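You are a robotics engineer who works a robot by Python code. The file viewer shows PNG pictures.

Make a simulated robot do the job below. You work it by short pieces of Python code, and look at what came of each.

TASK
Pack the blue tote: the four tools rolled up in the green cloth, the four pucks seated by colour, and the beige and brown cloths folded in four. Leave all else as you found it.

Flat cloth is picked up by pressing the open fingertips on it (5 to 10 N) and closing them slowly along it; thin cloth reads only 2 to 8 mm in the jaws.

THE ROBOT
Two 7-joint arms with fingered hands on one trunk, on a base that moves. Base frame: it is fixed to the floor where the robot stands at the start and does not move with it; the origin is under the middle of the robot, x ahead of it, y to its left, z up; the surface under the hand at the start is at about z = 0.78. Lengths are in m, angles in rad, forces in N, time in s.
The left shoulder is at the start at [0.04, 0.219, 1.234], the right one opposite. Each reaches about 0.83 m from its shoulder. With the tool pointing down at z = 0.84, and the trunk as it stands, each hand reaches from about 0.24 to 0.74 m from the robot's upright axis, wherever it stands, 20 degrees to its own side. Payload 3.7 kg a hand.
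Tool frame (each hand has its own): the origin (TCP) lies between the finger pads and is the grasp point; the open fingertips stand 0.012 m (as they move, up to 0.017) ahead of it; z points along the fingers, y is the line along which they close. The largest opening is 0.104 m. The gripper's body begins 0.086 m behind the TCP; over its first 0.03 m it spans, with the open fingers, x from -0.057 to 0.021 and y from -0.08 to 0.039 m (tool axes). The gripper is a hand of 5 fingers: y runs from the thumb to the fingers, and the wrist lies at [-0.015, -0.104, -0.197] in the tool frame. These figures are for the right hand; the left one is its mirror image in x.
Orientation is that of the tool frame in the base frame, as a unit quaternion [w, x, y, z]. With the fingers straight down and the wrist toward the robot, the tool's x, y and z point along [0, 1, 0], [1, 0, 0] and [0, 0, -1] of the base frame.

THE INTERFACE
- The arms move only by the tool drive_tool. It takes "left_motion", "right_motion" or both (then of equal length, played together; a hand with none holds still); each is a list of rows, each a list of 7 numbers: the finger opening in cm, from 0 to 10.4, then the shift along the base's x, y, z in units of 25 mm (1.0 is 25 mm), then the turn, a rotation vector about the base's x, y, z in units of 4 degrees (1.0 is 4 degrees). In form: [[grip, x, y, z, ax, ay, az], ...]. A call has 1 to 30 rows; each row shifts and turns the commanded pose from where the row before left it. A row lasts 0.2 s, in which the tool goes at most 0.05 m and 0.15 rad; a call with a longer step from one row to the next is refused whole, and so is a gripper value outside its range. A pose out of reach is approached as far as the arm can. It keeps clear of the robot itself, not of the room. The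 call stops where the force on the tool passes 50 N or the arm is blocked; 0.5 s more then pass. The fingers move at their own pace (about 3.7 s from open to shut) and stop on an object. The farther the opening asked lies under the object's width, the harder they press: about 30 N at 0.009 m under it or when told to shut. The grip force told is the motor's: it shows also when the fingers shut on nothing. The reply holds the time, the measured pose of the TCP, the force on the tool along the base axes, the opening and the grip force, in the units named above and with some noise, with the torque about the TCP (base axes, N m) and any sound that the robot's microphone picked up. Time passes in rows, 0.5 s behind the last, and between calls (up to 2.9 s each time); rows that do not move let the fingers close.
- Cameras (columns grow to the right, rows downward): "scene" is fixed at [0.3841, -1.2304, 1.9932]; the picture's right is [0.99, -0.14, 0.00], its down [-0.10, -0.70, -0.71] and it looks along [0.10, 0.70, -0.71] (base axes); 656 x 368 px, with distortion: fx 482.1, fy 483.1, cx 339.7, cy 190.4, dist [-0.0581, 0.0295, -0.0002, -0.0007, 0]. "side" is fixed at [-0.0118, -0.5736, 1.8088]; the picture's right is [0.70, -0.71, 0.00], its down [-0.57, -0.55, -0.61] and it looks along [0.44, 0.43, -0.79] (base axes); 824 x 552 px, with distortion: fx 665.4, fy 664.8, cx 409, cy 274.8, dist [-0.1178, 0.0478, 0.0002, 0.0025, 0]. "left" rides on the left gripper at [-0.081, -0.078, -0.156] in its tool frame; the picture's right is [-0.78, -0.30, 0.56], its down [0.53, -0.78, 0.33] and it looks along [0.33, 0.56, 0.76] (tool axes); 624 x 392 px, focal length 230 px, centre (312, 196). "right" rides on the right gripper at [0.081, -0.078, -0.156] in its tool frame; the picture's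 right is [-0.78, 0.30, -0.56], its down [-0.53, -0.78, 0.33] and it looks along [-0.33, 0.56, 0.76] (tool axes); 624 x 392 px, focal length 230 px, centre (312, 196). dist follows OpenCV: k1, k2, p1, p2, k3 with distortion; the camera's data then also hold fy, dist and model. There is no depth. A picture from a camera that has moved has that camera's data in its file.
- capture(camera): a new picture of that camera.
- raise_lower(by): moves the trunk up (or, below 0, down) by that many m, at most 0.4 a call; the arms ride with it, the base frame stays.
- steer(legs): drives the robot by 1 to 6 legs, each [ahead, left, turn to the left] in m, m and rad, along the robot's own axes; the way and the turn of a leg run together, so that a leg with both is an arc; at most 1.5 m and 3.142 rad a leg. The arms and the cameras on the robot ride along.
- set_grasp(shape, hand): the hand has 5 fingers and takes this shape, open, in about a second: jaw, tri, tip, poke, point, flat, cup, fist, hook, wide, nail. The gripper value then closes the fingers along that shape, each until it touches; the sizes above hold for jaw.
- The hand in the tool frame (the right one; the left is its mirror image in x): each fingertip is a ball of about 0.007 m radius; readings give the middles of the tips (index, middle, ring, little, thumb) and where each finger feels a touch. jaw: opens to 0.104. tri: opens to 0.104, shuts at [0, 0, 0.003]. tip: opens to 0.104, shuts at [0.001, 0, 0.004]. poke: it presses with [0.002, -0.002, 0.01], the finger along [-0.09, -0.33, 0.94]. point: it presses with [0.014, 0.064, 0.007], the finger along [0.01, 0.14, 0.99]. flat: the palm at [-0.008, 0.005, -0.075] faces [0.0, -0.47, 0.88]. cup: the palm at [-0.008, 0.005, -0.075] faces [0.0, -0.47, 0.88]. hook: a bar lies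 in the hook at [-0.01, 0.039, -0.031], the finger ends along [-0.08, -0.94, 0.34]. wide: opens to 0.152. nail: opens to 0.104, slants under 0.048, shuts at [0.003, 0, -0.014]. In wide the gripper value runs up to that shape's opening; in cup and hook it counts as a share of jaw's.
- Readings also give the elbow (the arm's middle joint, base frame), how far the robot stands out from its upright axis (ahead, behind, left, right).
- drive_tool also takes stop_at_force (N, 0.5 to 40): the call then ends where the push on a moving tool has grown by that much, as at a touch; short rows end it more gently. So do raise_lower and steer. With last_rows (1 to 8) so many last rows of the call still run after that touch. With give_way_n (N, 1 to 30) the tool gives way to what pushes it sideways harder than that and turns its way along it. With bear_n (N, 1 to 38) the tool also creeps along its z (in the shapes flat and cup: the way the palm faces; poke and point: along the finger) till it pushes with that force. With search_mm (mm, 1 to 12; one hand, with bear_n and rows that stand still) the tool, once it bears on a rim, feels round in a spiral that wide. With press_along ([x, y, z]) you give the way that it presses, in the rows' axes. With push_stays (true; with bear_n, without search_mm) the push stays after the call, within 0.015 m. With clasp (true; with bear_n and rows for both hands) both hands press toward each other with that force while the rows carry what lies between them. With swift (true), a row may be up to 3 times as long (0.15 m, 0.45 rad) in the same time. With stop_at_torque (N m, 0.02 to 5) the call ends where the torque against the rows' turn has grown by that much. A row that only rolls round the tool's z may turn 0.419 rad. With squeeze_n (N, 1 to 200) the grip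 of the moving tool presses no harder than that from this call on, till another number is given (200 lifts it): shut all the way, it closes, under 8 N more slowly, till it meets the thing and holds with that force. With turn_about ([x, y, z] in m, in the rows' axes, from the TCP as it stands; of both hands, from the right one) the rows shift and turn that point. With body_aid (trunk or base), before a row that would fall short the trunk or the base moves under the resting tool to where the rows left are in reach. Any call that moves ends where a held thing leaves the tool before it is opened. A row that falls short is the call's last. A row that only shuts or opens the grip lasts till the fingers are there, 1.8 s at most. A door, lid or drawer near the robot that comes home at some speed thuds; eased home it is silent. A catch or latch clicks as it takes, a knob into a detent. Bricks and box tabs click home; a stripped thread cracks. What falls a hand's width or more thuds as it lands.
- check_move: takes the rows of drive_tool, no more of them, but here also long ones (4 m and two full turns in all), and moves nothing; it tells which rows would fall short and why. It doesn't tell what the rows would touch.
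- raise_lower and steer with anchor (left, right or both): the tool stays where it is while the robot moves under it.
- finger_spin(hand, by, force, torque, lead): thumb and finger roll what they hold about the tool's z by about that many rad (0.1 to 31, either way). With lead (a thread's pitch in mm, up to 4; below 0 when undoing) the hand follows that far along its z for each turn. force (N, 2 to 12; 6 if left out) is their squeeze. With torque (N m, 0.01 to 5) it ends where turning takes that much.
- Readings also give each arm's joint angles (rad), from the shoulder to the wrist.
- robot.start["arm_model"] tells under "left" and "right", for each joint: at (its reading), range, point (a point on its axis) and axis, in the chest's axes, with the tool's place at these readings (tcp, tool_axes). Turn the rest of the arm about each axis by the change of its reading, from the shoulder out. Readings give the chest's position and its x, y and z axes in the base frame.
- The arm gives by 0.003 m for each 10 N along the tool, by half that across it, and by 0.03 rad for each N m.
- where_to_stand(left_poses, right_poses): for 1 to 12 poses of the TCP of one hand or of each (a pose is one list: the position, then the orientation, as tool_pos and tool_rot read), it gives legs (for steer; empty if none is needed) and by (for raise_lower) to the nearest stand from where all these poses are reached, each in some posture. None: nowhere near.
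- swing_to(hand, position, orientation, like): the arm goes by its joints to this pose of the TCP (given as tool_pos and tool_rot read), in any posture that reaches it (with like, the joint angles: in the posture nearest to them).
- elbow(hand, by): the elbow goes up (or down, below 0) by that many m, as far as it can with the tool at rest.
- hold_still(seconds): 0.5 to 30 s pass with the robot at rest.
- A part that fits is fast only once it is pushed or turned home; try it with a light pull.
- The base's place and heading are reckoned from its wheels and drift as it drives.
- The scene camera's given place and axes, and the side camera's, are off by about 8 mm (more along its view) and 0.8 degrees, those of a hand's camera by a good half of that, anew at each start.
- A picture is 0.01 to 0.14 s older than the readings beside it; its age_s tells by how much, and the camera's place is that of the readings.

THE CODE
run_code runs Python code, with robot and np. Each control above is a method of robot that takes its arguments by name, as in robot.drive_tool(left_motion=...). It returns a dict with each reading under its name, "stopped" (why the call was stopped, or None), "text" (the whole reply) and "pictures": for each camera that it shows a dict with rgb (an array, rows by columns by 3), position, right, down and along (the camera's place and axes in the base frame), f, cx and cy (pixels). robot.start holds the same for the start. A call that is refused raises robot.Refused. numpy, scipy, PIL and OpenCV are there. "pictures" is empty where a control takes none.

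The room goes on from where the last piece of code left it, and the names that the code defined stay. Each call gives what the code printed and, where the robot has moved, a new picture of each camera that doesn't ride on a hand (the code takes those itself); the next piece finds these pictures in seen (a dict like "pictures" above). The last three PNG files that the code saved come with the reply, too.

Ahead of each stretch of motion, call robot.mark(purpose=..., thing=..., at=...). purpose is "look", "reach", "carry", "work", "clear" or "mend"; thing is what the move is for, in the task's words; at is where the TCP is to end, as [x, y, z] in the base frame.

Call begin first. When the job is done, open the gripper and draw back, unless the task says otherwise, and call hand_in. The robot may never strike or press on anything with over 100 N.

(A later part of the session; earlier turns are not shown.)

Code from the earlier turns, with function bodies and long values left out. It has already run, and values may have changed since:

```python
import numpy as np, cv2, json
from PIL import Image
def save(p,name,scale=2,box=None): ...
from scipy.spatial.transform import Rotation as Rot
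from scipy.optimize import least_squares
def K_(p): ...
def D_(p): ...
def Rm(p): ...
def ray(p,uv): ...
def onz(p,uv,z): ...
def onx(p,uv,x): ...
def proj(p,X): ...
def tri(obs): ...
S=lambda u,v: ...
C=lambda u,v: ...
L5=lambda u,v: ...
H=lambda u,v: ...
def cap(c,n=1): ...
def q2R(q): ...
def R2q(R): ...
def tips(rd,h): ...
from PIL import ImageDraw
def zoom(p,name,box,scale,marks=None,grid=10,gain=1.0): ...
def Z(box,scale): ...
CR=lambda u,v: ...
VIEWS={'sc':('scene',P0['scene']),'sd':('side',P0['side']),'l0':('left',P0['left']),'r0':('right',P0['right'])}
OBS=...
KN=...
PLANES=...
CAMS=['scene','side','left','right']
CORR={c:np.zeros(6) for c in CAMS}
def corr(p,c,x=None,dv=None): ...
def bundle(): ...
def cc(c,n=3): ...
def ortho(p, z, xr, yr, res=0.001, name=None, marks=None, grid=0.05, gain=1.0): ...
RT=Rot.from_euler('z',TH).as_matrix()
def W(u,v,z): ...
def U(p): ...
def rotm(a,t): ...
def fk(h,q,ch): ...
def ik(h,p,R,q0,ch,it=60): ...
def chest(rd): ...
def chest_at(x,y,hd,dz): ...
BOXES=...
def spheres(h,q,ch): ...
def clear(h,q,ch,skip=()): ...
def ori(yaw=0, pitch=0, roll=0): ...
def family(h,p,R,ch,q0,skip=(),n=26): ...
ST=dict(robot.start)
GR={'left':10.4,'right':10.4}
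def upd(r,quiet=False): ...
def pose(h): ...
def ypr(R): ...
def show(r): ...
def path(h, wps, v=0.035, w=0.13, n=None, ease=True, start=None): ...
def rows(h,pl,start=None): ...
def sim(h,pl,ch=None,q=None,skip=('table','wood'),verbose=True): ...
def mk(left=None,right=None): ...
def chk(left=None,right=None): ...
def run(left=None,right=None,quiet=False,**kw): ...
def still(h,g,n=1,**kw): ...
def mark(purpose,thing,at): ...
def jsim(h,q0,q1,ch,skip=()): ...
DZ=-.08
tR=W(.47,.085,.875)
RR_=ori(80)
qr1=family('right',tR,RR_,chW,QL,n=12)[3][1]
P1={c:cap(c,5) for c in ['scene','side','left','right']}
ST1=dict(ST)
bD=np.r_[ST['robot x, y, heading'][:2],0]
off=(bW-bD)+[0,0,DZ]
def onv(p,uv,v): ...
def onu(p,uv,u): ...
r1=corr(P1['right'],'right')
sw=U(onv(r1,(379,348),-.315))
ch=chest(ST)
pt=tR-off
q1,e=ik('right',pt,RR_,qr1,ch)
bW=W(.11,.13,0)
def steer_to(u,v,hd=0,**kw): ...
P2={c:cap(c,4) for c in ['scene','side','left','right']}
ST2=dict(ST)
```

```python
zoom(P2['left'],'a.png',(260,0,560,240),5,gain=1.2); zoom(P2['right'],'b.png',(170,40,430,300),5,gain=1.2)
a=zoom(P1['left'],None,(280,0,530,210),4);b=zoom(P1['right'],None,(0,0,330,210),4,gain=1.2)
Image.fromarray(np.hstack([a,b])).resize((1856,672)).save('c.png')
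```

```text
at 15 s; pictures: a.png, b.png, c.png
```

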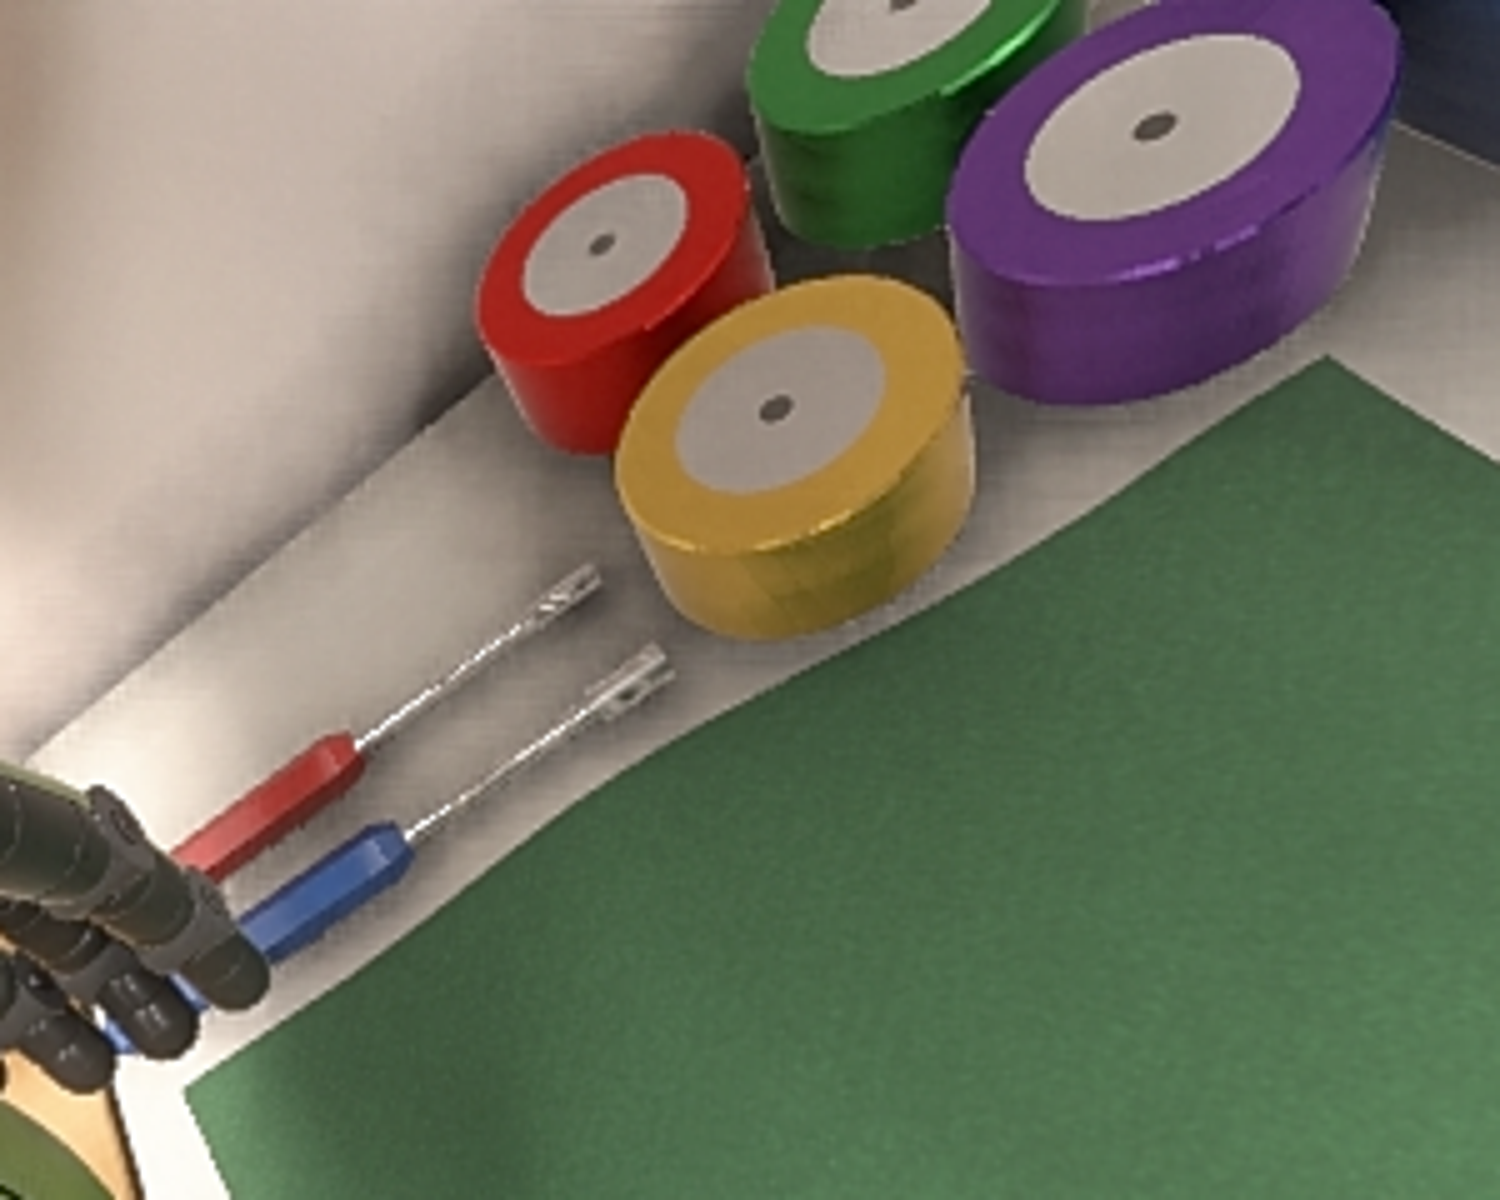

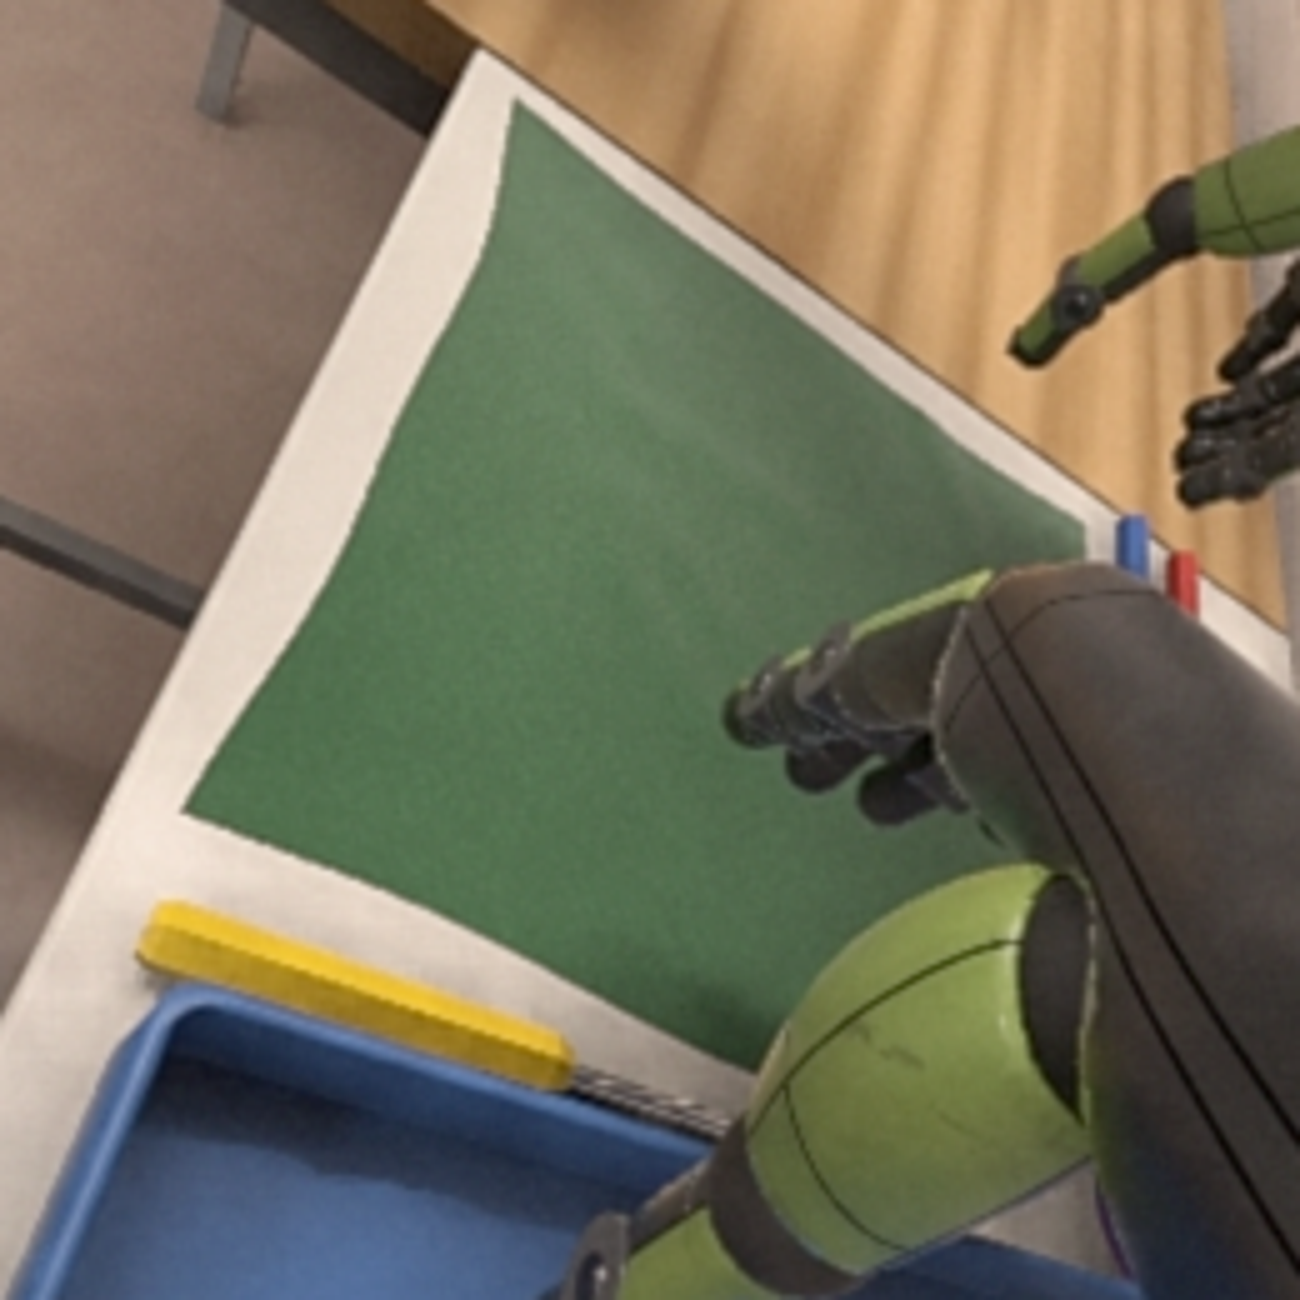

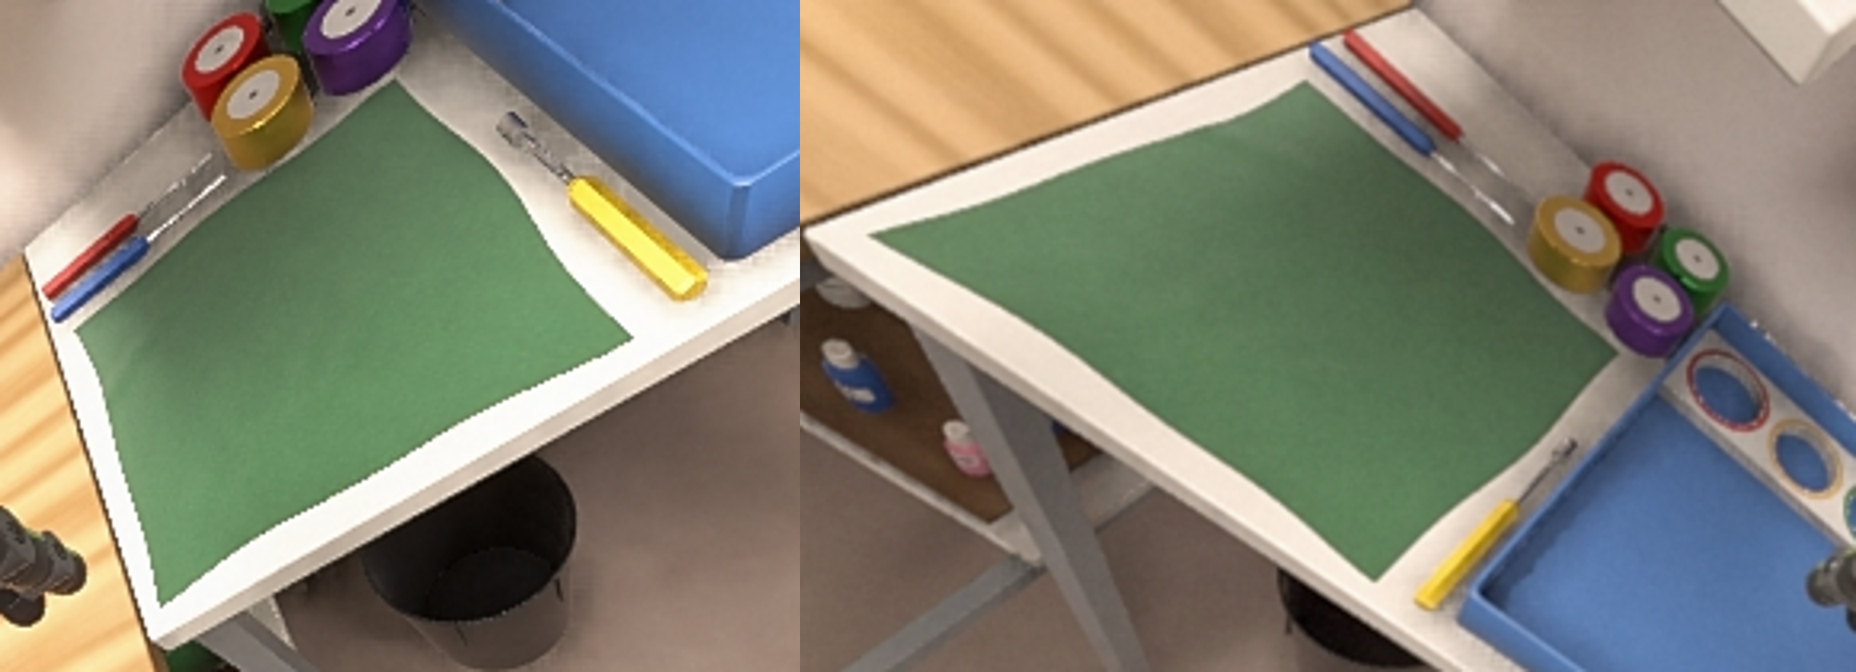

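```python
A2=Z((260,0),5);B2=Z((170,40),5);L1=Z((280,0),3.2);R1=lambda u,v:Z((0,0),3.2)(u-800,v)
VIEWS.update({'l1':('left',P1['left']),'r1':('right',P1['right']),'l2':('left',P2['left']),'r2':('right',P2['right'])})
STAND={'l1':1,'r1':1,'l2':2,'r2':2}; SB={1:np.r_[ST1['robot x, y, heading'][:2],0],2:np.r_[ST2['robot x, y, heading'][:2],0]}
add={'ypuck':[('l2',A2(776,408)),('l1',L1(253,94)),('r1',R1(1580,230))],'rpuck':[('l2',A2(602,244)),('l1',L1(219,49)),('r1',R1(1628,191))],'gpuck':[('l2',A2(902,-1)),('r1',R1(1696,259))],
'ppuck':[('l2',A2(1154,127)),('l1',L1(350,11)),('r1',R1(1656,298))],
'cl_FR':[('l2',A2(1327,354)),('l1',L1(396,78)),('r1',R1(1618,354))],'cl_FL':[('l2',A2(184,1089)),('r2',B2(1085,523)),('l1',L1(74,329)),('r1',R1(1306,80))],
'cl_NL':[('r2',B2(514,97)),('l1',L1(160,607)),('r1',R1(868,234))],'cl_NR':[('r2',B2(183,811)),('l1',L1(634,338)),('r1',R1(1376,581))],
'table_NL':[('r2',B2(478,46)),('l1',L1(157,643)),('r1',R1(806,235))],'tote_NL':[('r2',B2(180,997)),('l1',L1(739,183)),('r1',R1(1472,591))],
'tote_FL':[('r1',R1(1721,309))],'rring':[('r1',R1(1728,390))],'yring':[('r1',R1(1806,458))],'blue_neck':[('l2',A2(406,838)),('l1',L1(146,243)),('r1',R1(1433,151))],'red_neck':[('l2',A2(357,746)),('l1',L1(136,219)),('r1',R1(1460,137))]}
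for k in('blue_neck','red_neck'): OBS[k]=[]
for k in add: OBS[k]+=add[k]
OBS['yel_neck']=[('r2',B2(572,1075)),('l1',L1(574,183)),('r1',R1(1514,503))]
PLANES['table']=(['table_FR','table_NR','table_NL'],.78,.01); PLANES['cloth']=(['cl_NL','cl_NR','cl_FR','cl_FL'],.781,.01)
DR={1:np.zeros(3),2:np.zeros(3)}
def drift_pt(p,s,d): return Rot.from_euler('z',d[2]).apply(np.array(p,float)-SB[s])+SB[s]+[d[0],d[1],0]
def drift_cam(p,s,d):
    q=dict(p); q['position']=drift_pt(p['position'],s,d); R=Rot.from_euler('z',d[2])
    for k in('right','down','along'): q[k]=R.apply(np.array(p[k],float))
    return q
Tl2=tips(ST2,'left')
KN2=[('r2',B2(1032,345),Tl2[4],'l2',1.),('r2',B2(1197,486),Tl2[0],'l2',1.),('l2',A2(234,975),Tl2[0],'l2',1.),('l2',A2(163,1024),Tl2[1],'l2',1.),('l2',A2(80,1058),Tl2[2],'l2',1.)]
def bundle2():
    names=list(OBS); hv=[v for v in VIEWS if VIEWS[v][0] in('left','right')]; pl=list(PLANES); ss=list(DR)
    X0=[tri([(corr(VIEWS[v][1],VIEWS[v][0]),uv) for v,uv in OBS[n]])[0] for n in names]
    x0=np.concatenate([np.concatenate([CORR[c] for c in CAMS]),np.zeros(6*len(hv)),[PLANES[k][1] for k in pl],np.ravel([DR[s] for s in ss]),np.ravel(X0)])
    def un(x):
        cc=dict(zip(CAMS,x[:24].reshape(4,6))); i=24+6*len(hv); dv=dict(zip(hv,x[24:i].reshape(-1,6))); pz=dict(zip(pl,x[i:i+len(pl)])); i+=len(pl)
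        dr=dict(zip(ss,x[i:i+3*len(ss)].reshape(-1,3))); X=dict(zip(names,x[i+3*len(ss):].reshape(-1,3))); return cc,dv,pz,dr,X
    def views(cc,dv,dr):
        V={}
        for v,(c,p) in VIEWS.items():
            if v in STAND: p=drift_cam(p,STAND[v],dr[STAND[v]])
            V[v]=corr(p,c,cc[c]+(np.r_[0,0,0,dv[v][3:]] if v in dv else 0),dv[v][:3] if v in dv else None)
        return V
    def res(x,verbose=False):
        cc,dv,pz,dr,X=un(x); V=views(cc,dv,dr); o=[]
        for v in V:
            ob=[(n,uv) for n in names for vv,uv in OBS[n] if vv==v]
            e=proj(V[v],[X[n] for n,_ in ob])-np.array([uv for _,uv in ob]); o+=list(e.ravel()/.5)
            if verbose: print(v,'rms %.2f'%np.sqrt((e**2).mean()),[(ob[i][0],e[i].round(1)) for i in range(len(ob)) if np.abs(e[i]).max()>1])
        for v,uv,Xk,h,s in KN+KN2:
            hh=v if h is None else h[0]+'0' if h in('left','right') else h
            if hh in STAND: Xk=drift_pt(Xk,STAND[hh],dr[STAND[hh]])
            e=proj(V[v],Xk+dv[hh][:3])[0]-uv; o+=list(e/s)
            if verbose and np.abs(e).max()>1: print('kn',v,e)
        for c in CAMS:
            k=1 if c in('scene','side') else .55
            o+=list(cc[c][:3]/(np.array([.006,.006,.014])*k))+list(cc[c][3:]/(.01*k))
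        for v in hv: o+=list(dv[v][:3]/.002)+list(dv[v][3:]/.003)
        for s in ss: o+=list(dr[s]/[.01,.01,.01])
        for k in pl:
            o.append((pz[k]-PLANES[k][1])/PLANES[k][2]); o+=[(X[n][2]-pz[k])/.001 for n in PLANES[k][0]]
        return np.array(o)
    s=least_squares(res,x0,loss='soft_l1',f_scale=2,x_scale=0.01,max_nfev=40); cc,dv,pz,dr,X=un(s.x); res(s.x,True)
    CORR.update(cc); DR.update(dr); print('cost',s.cost);print(cc);print(dv);print(pz,dr); return X,views(cc,dv,dr)
X,V=bundle2()
for k in X: print(k,U(X[k]))
```

```text
sc rms 0.32 [('beigebarR', array([-0.4,  1. ]))]
sd rms 0.23 []
l0 rms 0.24 []
r0 rms 0.36 [('table_FR', array([-0.3,  1.1]))]
l1 rms 0.35 [('table_NL', array([-0.6, -1.1]))]
r1 rms 0.40 [('tote_FL', array([ 0.9, -1.4]))]
l2 rms 0.17 []
r2 rms 0.24 []
kn sc [ 0.36   -1.2832]
kn sc [-0.6401 -1.5501]
kn l0 [-0.9147 -1.3343]
kn r0 [-0.2376  1.0315]
kn r0 [ 0.4039 -2.6297]
kn l2 [1.045  0.7639]
cost 56.835112782114095
{'scene': array([-0.0014,  0.0031,  0.0209,  0.0103,  0.0058, -0.0208]), 'side': array([-0.0022, -0.0013,  0.0013, -0.0095, -0.0033, -0.0064]), 'left': array([-0.0003,  0.002 ,  0.0039, -0.0031,  0.008 ,  0.0039]), 'right': array([ 0.0059, -0.0003, -0.0051,  0.0004, -0.0101,  0.0002])}
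{'l0': array([ 0.0008, -0.0004, -0.0003, -0.0007,  0.0002,  0.    ]), 'r0': array([-0.0005,  0.0002,  0.0001, -0.0006, -0.0018,  0.0033]), 'l1': array([-0.0003, -0.0009,  0.0001, -0.0002,  0.0001,  0.0018]), 'r1': array([ 0.0002,  0.001 , -0.0002, -0.0005, -0.0003, -0.001 ]), 'l2': array([ 0.0006, -0.0016,  0.0011, -0.    ,  0.0017, -0.0006]), 'r2': array([-0.0006,  0.0015, -0.0001,  0.0012, -0.0002, -0.0019])}
{'table': np.float64(0.7765477953534338), 'rim': np.float64(0.8250229082291844), 'ring': np.float64(0.7966736944720442), 'puck': np.float64(0.8116500677552769), 'cloth': np.float64(0.777774514655385)} {1: array([-0.001 ,  0.0015, -0.0042]), 2: array([-0.0002, -0.0023,  0.002 ])}
ypuck [0.7163 0.1941 0.8118]
rpuck [0.7951 0.1938 0.8118]
gpuck [0.793  0.1186 0.8113]
ppuck [0.7163 0.1185 0.8118]
tote_FL [0.7546 0.0742 0.8247]
tote_NL [0.4019 0.0744 0.8248]
tote_FR [ 0.753  -0.2903  0.8252]
tote_NR [ 0.3996 -0.2899  0.8253]
table_FR [ 0.826  -0.3313  0.7766]
table_NR [ 0.3784 -0.3321  0.7767]
table_NL [0.3782 0.4154 0.7764]
cl_NL [0.3956 0.4045 0.7776]
cl_NR [0.3923 0.1232 0.7779]
cl_FR [0.6745 0.1145 0.7778]
cl_FL [0.679  0.3958 0.7778]
rring [0.7068 0.0269 0.7968]
yring [ 0.7062 -0.063   0.7967]
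gring [ 0.706  -0.1539  0.7967]
pring [ 0.7059 -0.2439  0.7968]
shelf_NR [0.446  0.0698 1.159 ]
beigebarR [ 0.6855 -0.267   1.1493]
beigeC [ 0.6844 -0.2342  1.0169]
blue_end [0.7005 0.4057 0.7869]
red_end [0.7362 0.4078 0.7849]
blue_neck [0.7014 0.3103 0.7838]
red_neck [0.736  0.3102 0.7838]
yel_end [0.3968 0.0975 0.7816]
plate_NL [0.6636 0.0703 0.7963]
yel_neck [0.495  0.0943 0.7827]
at 15 s; pictures: none, as the robot has not moved
```

```python
def plane_img(p,O,e1,e2,r1,r2,res,grid=0.01,lab=0.02,gain=1.2,marks=None,name=None,fmt='%.2f'):
    # picture right = e1 from r1[0] to r1[1]; picture down = e2 from r2[0] to r2[1]
    a1=np.linspace(r1[0],r1[1],int(abs(r1[1]-r1[0])/res)+1); a2=np.linspace(r2[0],r2[1],int(abs(r2[1]-r2[0])/res)+1)
    G=(O+a1[None,:,None]*e1+a2[:,None,None]*e2).reshape(-1,3)
    c=(G-p['position'])@Rm(p); a=c[:,0]/c[:,2]; b=c[:,1]/c[:,2]; k=D_(p); rr=a*a+b*b; rad=1+k[0]*rr+k[1]*rr*rr
    u=p['f']*(a*rad+2*k[2]*a*b+k[3]*(rr+2*a*a))+p['cx']; v=p.get('fy',p['f'])*(b*rad+k[2]*(rr+2*b*b)+2*k[3]*a*b)+p['cy']; u[c[:,2]<0.01]=-99
    im=cv2.remap(p['rgb'],u.reshape(len(a2),len(a1)).astype(np.float32),v.reshape(len(a2),len(a1)).astype(np.float32),cv2.INTER_CUBIC)
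    im=Image.fromarray((255*(im/255.)**(1/gain)).astype(np.uint8)); d=ImageDraw.Draw(im,'RGBA')
    f1=lambda x:(x-r1[0])/(r1[1]-r1[0])*(len(a1)-1); f2=lambda x:(x-r2[0])/(r2[1]-r2[0])*(len(a2)-1)
    if grid:
        for x in np.arange(np.ceil(min(r1)/grid-1e-6)*grid,max(r1),grid):
            L=abs(x/lab-round(x/lab))<1e-3; d.line([f1(x),0,f1(x),im.height],fill=(255,255,0,90 if L else 35))
            if L: d.text((f1(x)+2,2),fmt%x,fill=(255,0,0),font_size=14)
        for x in np.arange(np.ceil(min(r2)/grid-1e-6)*grid,max(r2),grid):
            L=abs(x/lab-round(x/lab))<1e-3; d.line([0,f2(x),im.width,f2(x)],fill=(255,255,0,90 if L else 35))
            if L: d.text((2,f2(x)-15),fmt%x,fill=(255,0,0),font_size=14)
    for m in (marks if marks is not None else []):
        x,y=f1((m-O)@e1),f2((m-O)@e2); d.line([x-6,y,x+6,y],fill=(255,0,255)); d.line([x,y-6,x,y+6],fill=(255,0,255))
    if name: im.save(name)
    return im
def top(p,z,ur,vr,res=.0004,**k): return plane_img(p,np.array([0,0,z]),RT[:,1],RT[:,0],(vr[1],vr[0]),(ur[1],ur[0]),res,**k)
def hcat(ims,name):
    H_=max(i.height for i in ims); o=Image.new('RGB',(sum(i.width for i in ims),H_)); x=0
    for i in ims: o.paste(i,(x,0)); x+=i.width
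    o.save(name)
pL,RL=pose('left'); r2=corr(P2['right'],'right'); l2=corr(P2['left'],'left')
plane_img(r2,pL,RL[:,1],RL[:,2],(-.12,.09),(-.17,.03),.00022,marks=tips(ST2,'left'),gain=1.6,name='a.png')
hcat([top(l2,.7835,(.65,.84),(.08,.43),.00035),top(r2,.7835,(.37,.60),(.03,.16),.0003)],'b.png')
s1=corr(P1['scene'],'scene'); top(s1,.7835,(.66,.86),(-.34,.1),.0004,name='c.png')
```

```text
at 15 s; pictures: a.png, b.png, c.png
```

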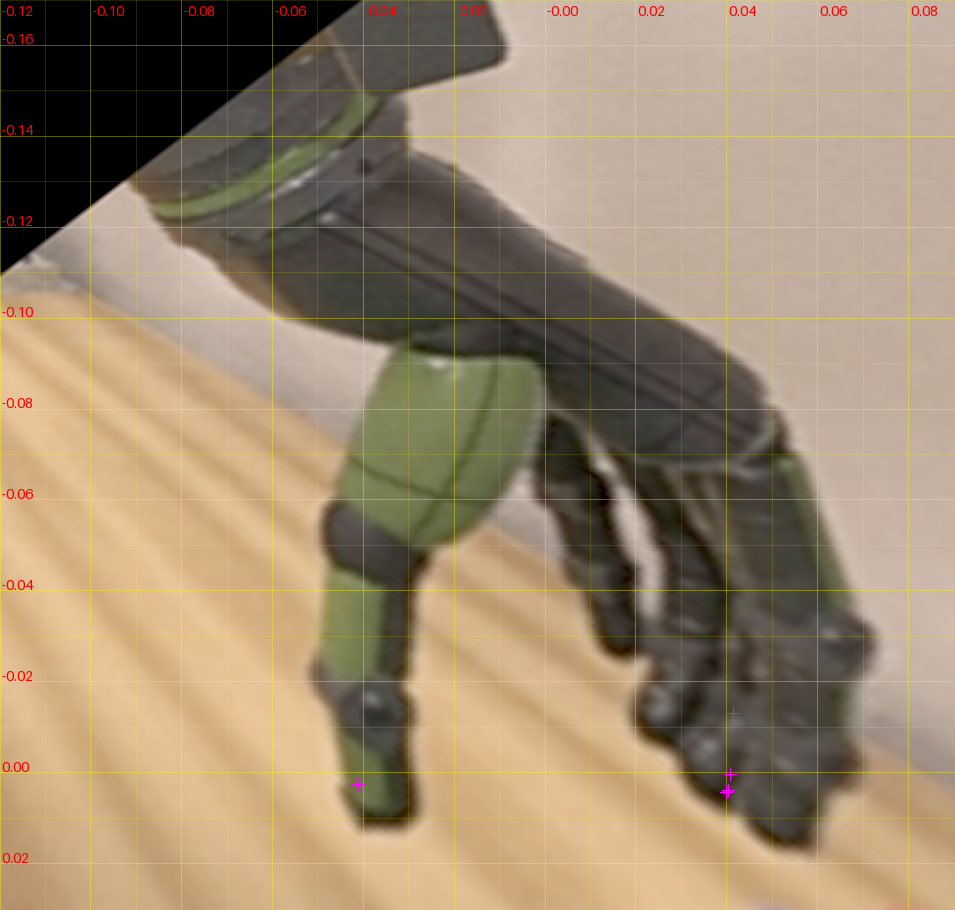

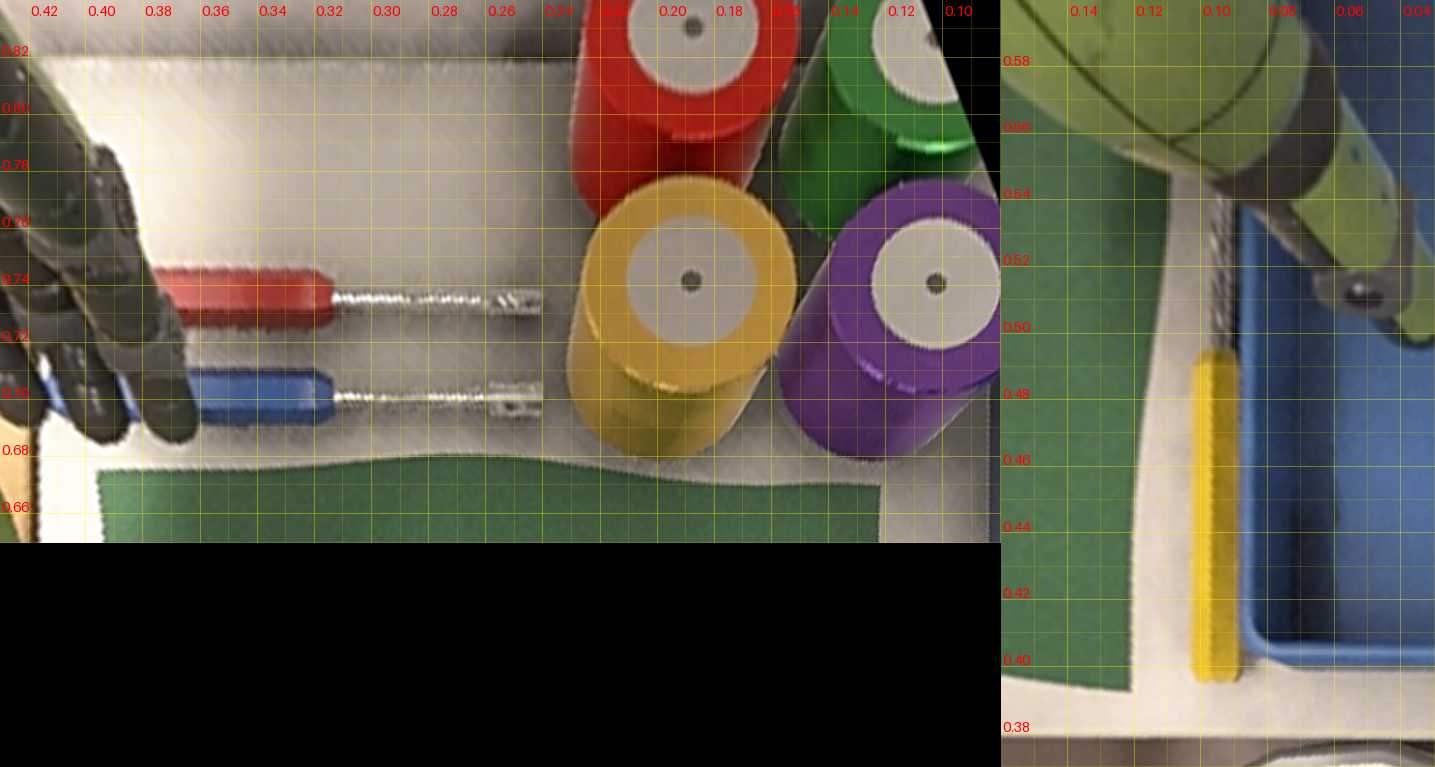

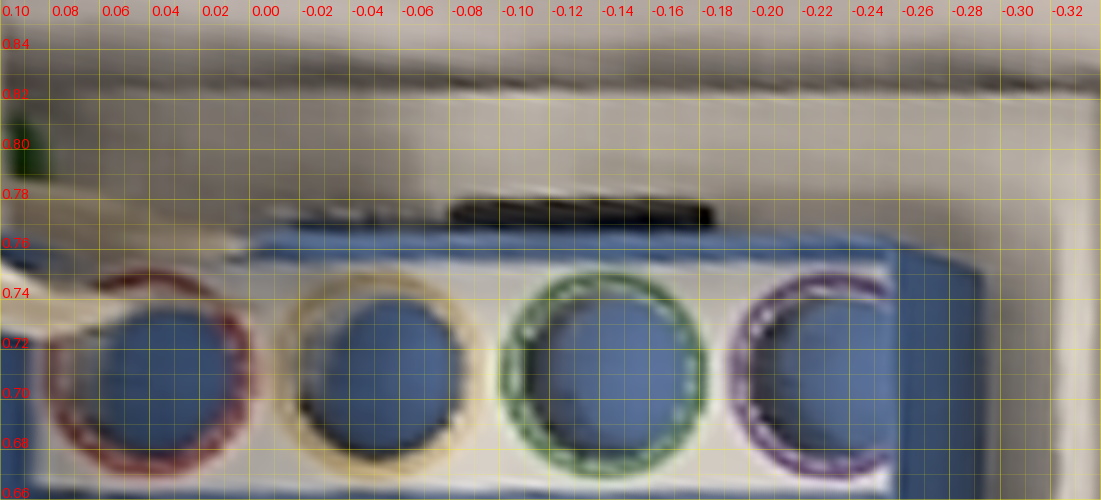

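```python
ZT=.7762
pl=path('left',[(W(.700,.338,.818),ori(),2.2)],n=7); chk(pl)
mark('reach','blue tool',W(.700,.338,.787)); r=run(pl)
def look(h,z,ur,vr,res=.0002,n=2,raw=True,name='a.png',**k):
    p=cc(h,n); t=tips(ST,h); im=top(p,z,ur,vr,res,marks=list(t),**k)
    if raw: hcat([im,zoom(p,None,(156,60,468,360),im.height/300,gain=1.2)],name)
    else: im.save(name)
    return p
p=look('left',.7835,(.64,.79),(.22,.42)); print(ST['left_fingertips'])
```

```text
sim left 7 rows worst (0.032, 'brk2', 'wrist', 4) ikerr 0.0001 elbow [0.35 0.52 1.01] q [ 0.98  0.58 -1.09  1.45  0.65 -1.13  0.74]
 check: ['every row is in reach']
t 16.7 stopped: None | base [0.1195, 0.1143, 0.008] chest z 1.1545
  left uvz [0.7002 0.3379 0.8181] ypr [-0.2  0.  -0.2] F [-0.2, 0.0, -0.3] w 0.0212 gf 0.0 elb [0.35 0.52 1.01] q [ 0.96  0.58 -1.07  1.46  0.64 -1.13  0.74] (0.034, 'brk2', 'wrist')
  right uvz [0.4715 0.0873 0.8751] ypr [79.9  0.  -0.1] F [0.0, 0.5, -0.5] w 0.1036 gf 0.0 elb [ 0.3  -0.15  0.87] q [ 0.36  0.21 -0.34  2.17  0.88 -1.85 -0.48] (0.04, 'toteN', 'elbow')
   {"left joints allow a turn about the tool's z of": [1.571, -1.745]}
[[-0.0062, 0.0181, 0.005], [0.011, 0.0182, 0.0041], [0.0267, 0.0197, 0.0001], [0.0433, 0.021, -0.0122], [0.0004, -0.0194, 0.0031]]
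at 17 s; pictures: scene, side, a.png
```

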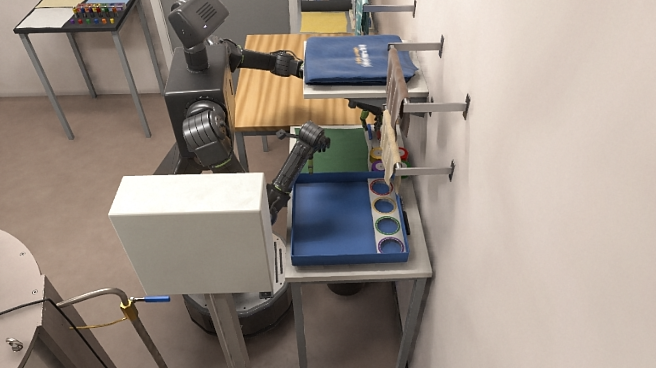

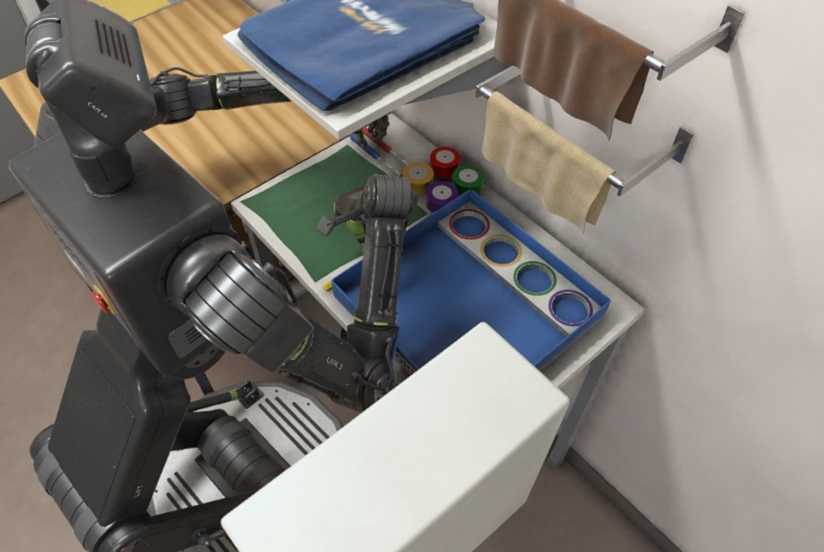

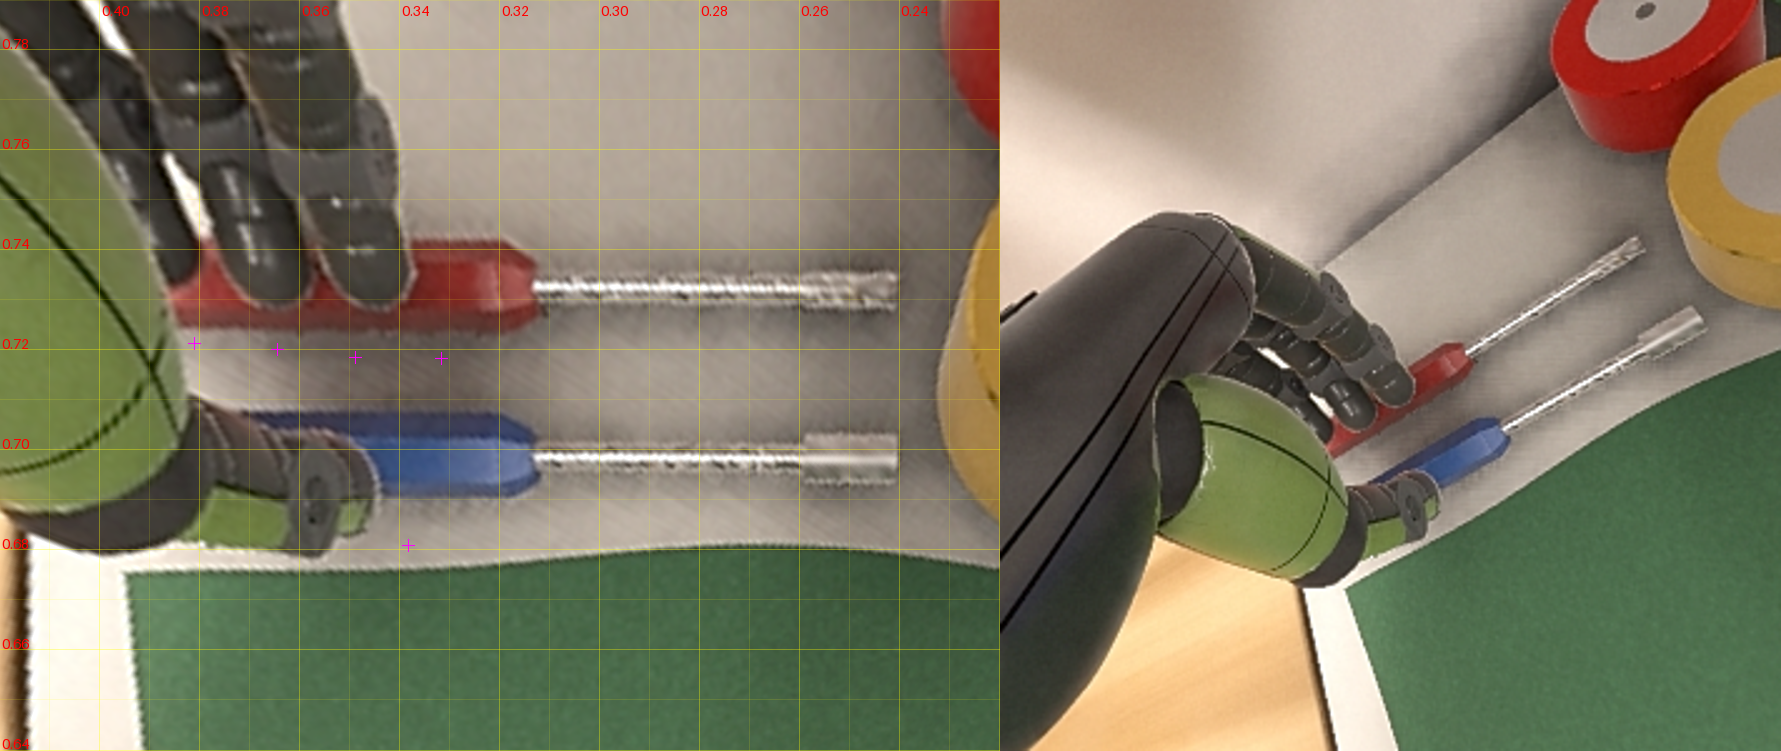

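```python
pl=path('left',[(W(.698,.338,.800),ori(),None),(W(.698,.338,.783),ori(),None)],n=7,ease=False)
r=run(pl,stop_at_force=3); print(r['text'][:300])
p=look('left',.7835,(.64,.79),(.22,.42)); print(ST['left_fingertips'])
```

```text
t 18.6 stopped: stopped in row 7 (left hand): the force on the tool changed by as much as was asked; the commanded pose now lies on the row's line, as far along as the tool got | base [0.1195, 0.1143, 0.008] chest z 1.1551
  left uvz [0.6974 0.3375 0.7919] ypr [-0.2  0.1 -0.2] F [0.3, 0.2, 0.2] w 0.0208 gf 0.0 elb [0.35 0.52 1.  ] q [ 0.92  0.57 -1.08  1.43  0.61 -1.08  0.74] (0.06, 'brk2', 'wrist')
  right uvz [0.4718 0.0874 0.8751] ypr [79.9  0.  -0.1] F [-0.3, 0.0, -0.4] w 0.1036 gf 0.1 elb [ 0.3  -0.15  0.87] q [ 0.36  0.21 -0.34  2.17  0.88 -1.85 -0.48] (0.041, 'toteN', 'elbow')
   {'left_touch': [None, [0.0113, 0.0329, 0.0028], None, None, None], "left joints allow a turn about the tool's z of": [1.571, -1.745], 'stopped in row 7 (left hand)': "the force on the tool changed by as much as was asked; the commanded pose now lies on the row's line, as far along as the tool got"}
t: 18.6
left_tool_pos: [0.7207, 0.2843, 0.7919]
left_tool_rot: [0.002, 0.734, 0.679, -0.001]
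left_ft_force: [0.3, 0.2, 0.2]
left_moment: [-0.01, 0.02, -0.02]
left_grip_width: 0.0208
left_finger_force: 0.0
left_shape: jaw
left_fingertips: [[-0.0062, 0.0181, 0.005], [0.011, 0.0182, 0.0041], [0.0267, 0
[[-0.0062, 0.0181, 0.005], [0.011, 0.0182, 0.0041], [0.0267, 0.0197, 0.0001], [0.0433, 0.021, -0.0122], [0.0004, -0.0194, 0.0031]]
at 19 s; pictures: scene, side, a.png
```

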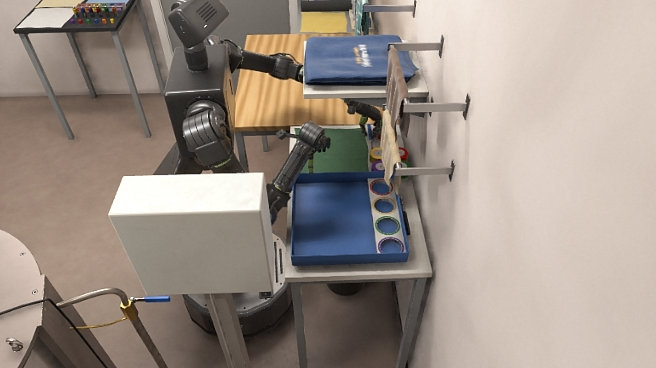

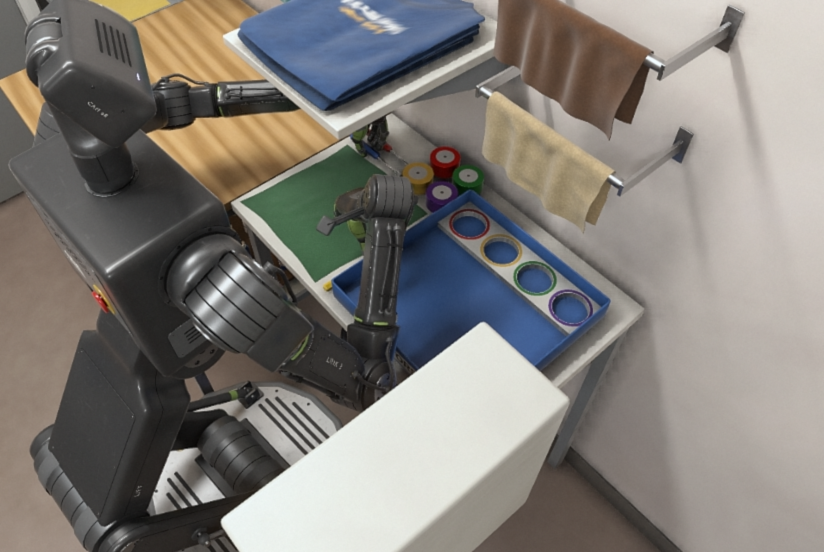

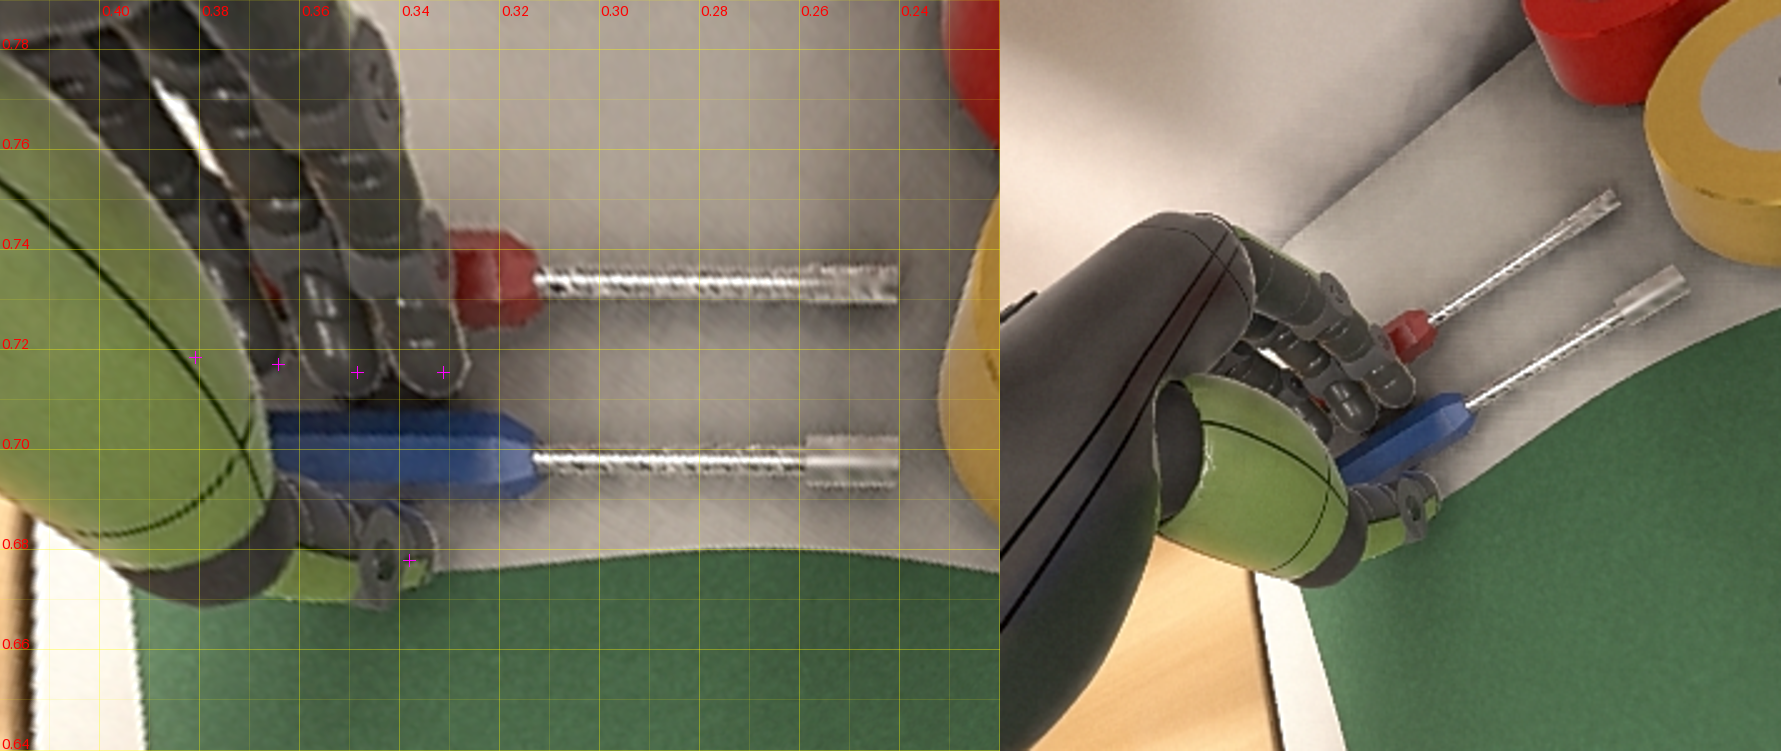

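```python
r=robot.drive_tool(left_motion=[[1.7,0,0,0,0,0,0]]*3+[[0,0,0,0,0,0,0]]*2,bear_n=3,squeeze_n=10); GR['left']=0; upd(r)
p=look('left',.7835,(.64,.79),(.22,.42)); print(ST['left_fingertips'])
```

```text
t 20.1 stopped: None | base [0.1195, 0.1143, 0.008] chest z 1.1552
  left uvz [0.6981 0.3377 0.7915] ypr [0.2 0.3 0.2] F [0.3, -0.8, 3.5] w 0.0132 gf 4.8 elb [0.35 0.51 1.  ] q [ 0.92  0.57 -1.08  1.43  0.6  -1.08  0.75] (0.06, 'brk2', 'wrist')
  right uvz [0.4715 0.0871 0.8752] ypr [79.9  0.  -0.1] F [0.0, 0.4, -0.5] w 0.1036 gf 0.1 elb [ 0.3  -0.15  0.87] q [ 0.36  0.21 -0.34  2.17  0.88 -1.85 -0.48] (0.041, 'toteN', 'elbow')
   {'left_mean force': [0.34, -0.29, 2.79], 'left_touch': [[-0.0061, 0.0065, 0.0052], [0.011, 0.0303, 0.0026], [0.0279, 0.0058, 0.0029], None, [-0.0011, -0.0043, 0.0055]], 'right_mean force': [0.0, 0.27, -0.59], "left joints allow a turn about the tool's z of": [1.571, -1.745]}
[[-0.0061, 0.0117, 0.0032], [0.011, 0.0136, 0.0037], [0.0288, 0.0113, 0.0013], [0.043, 0.0109, -0.011], [-0.0012, -0.0096, 0.0019]]
at 20 s; pictures: scene, side, a.png
```

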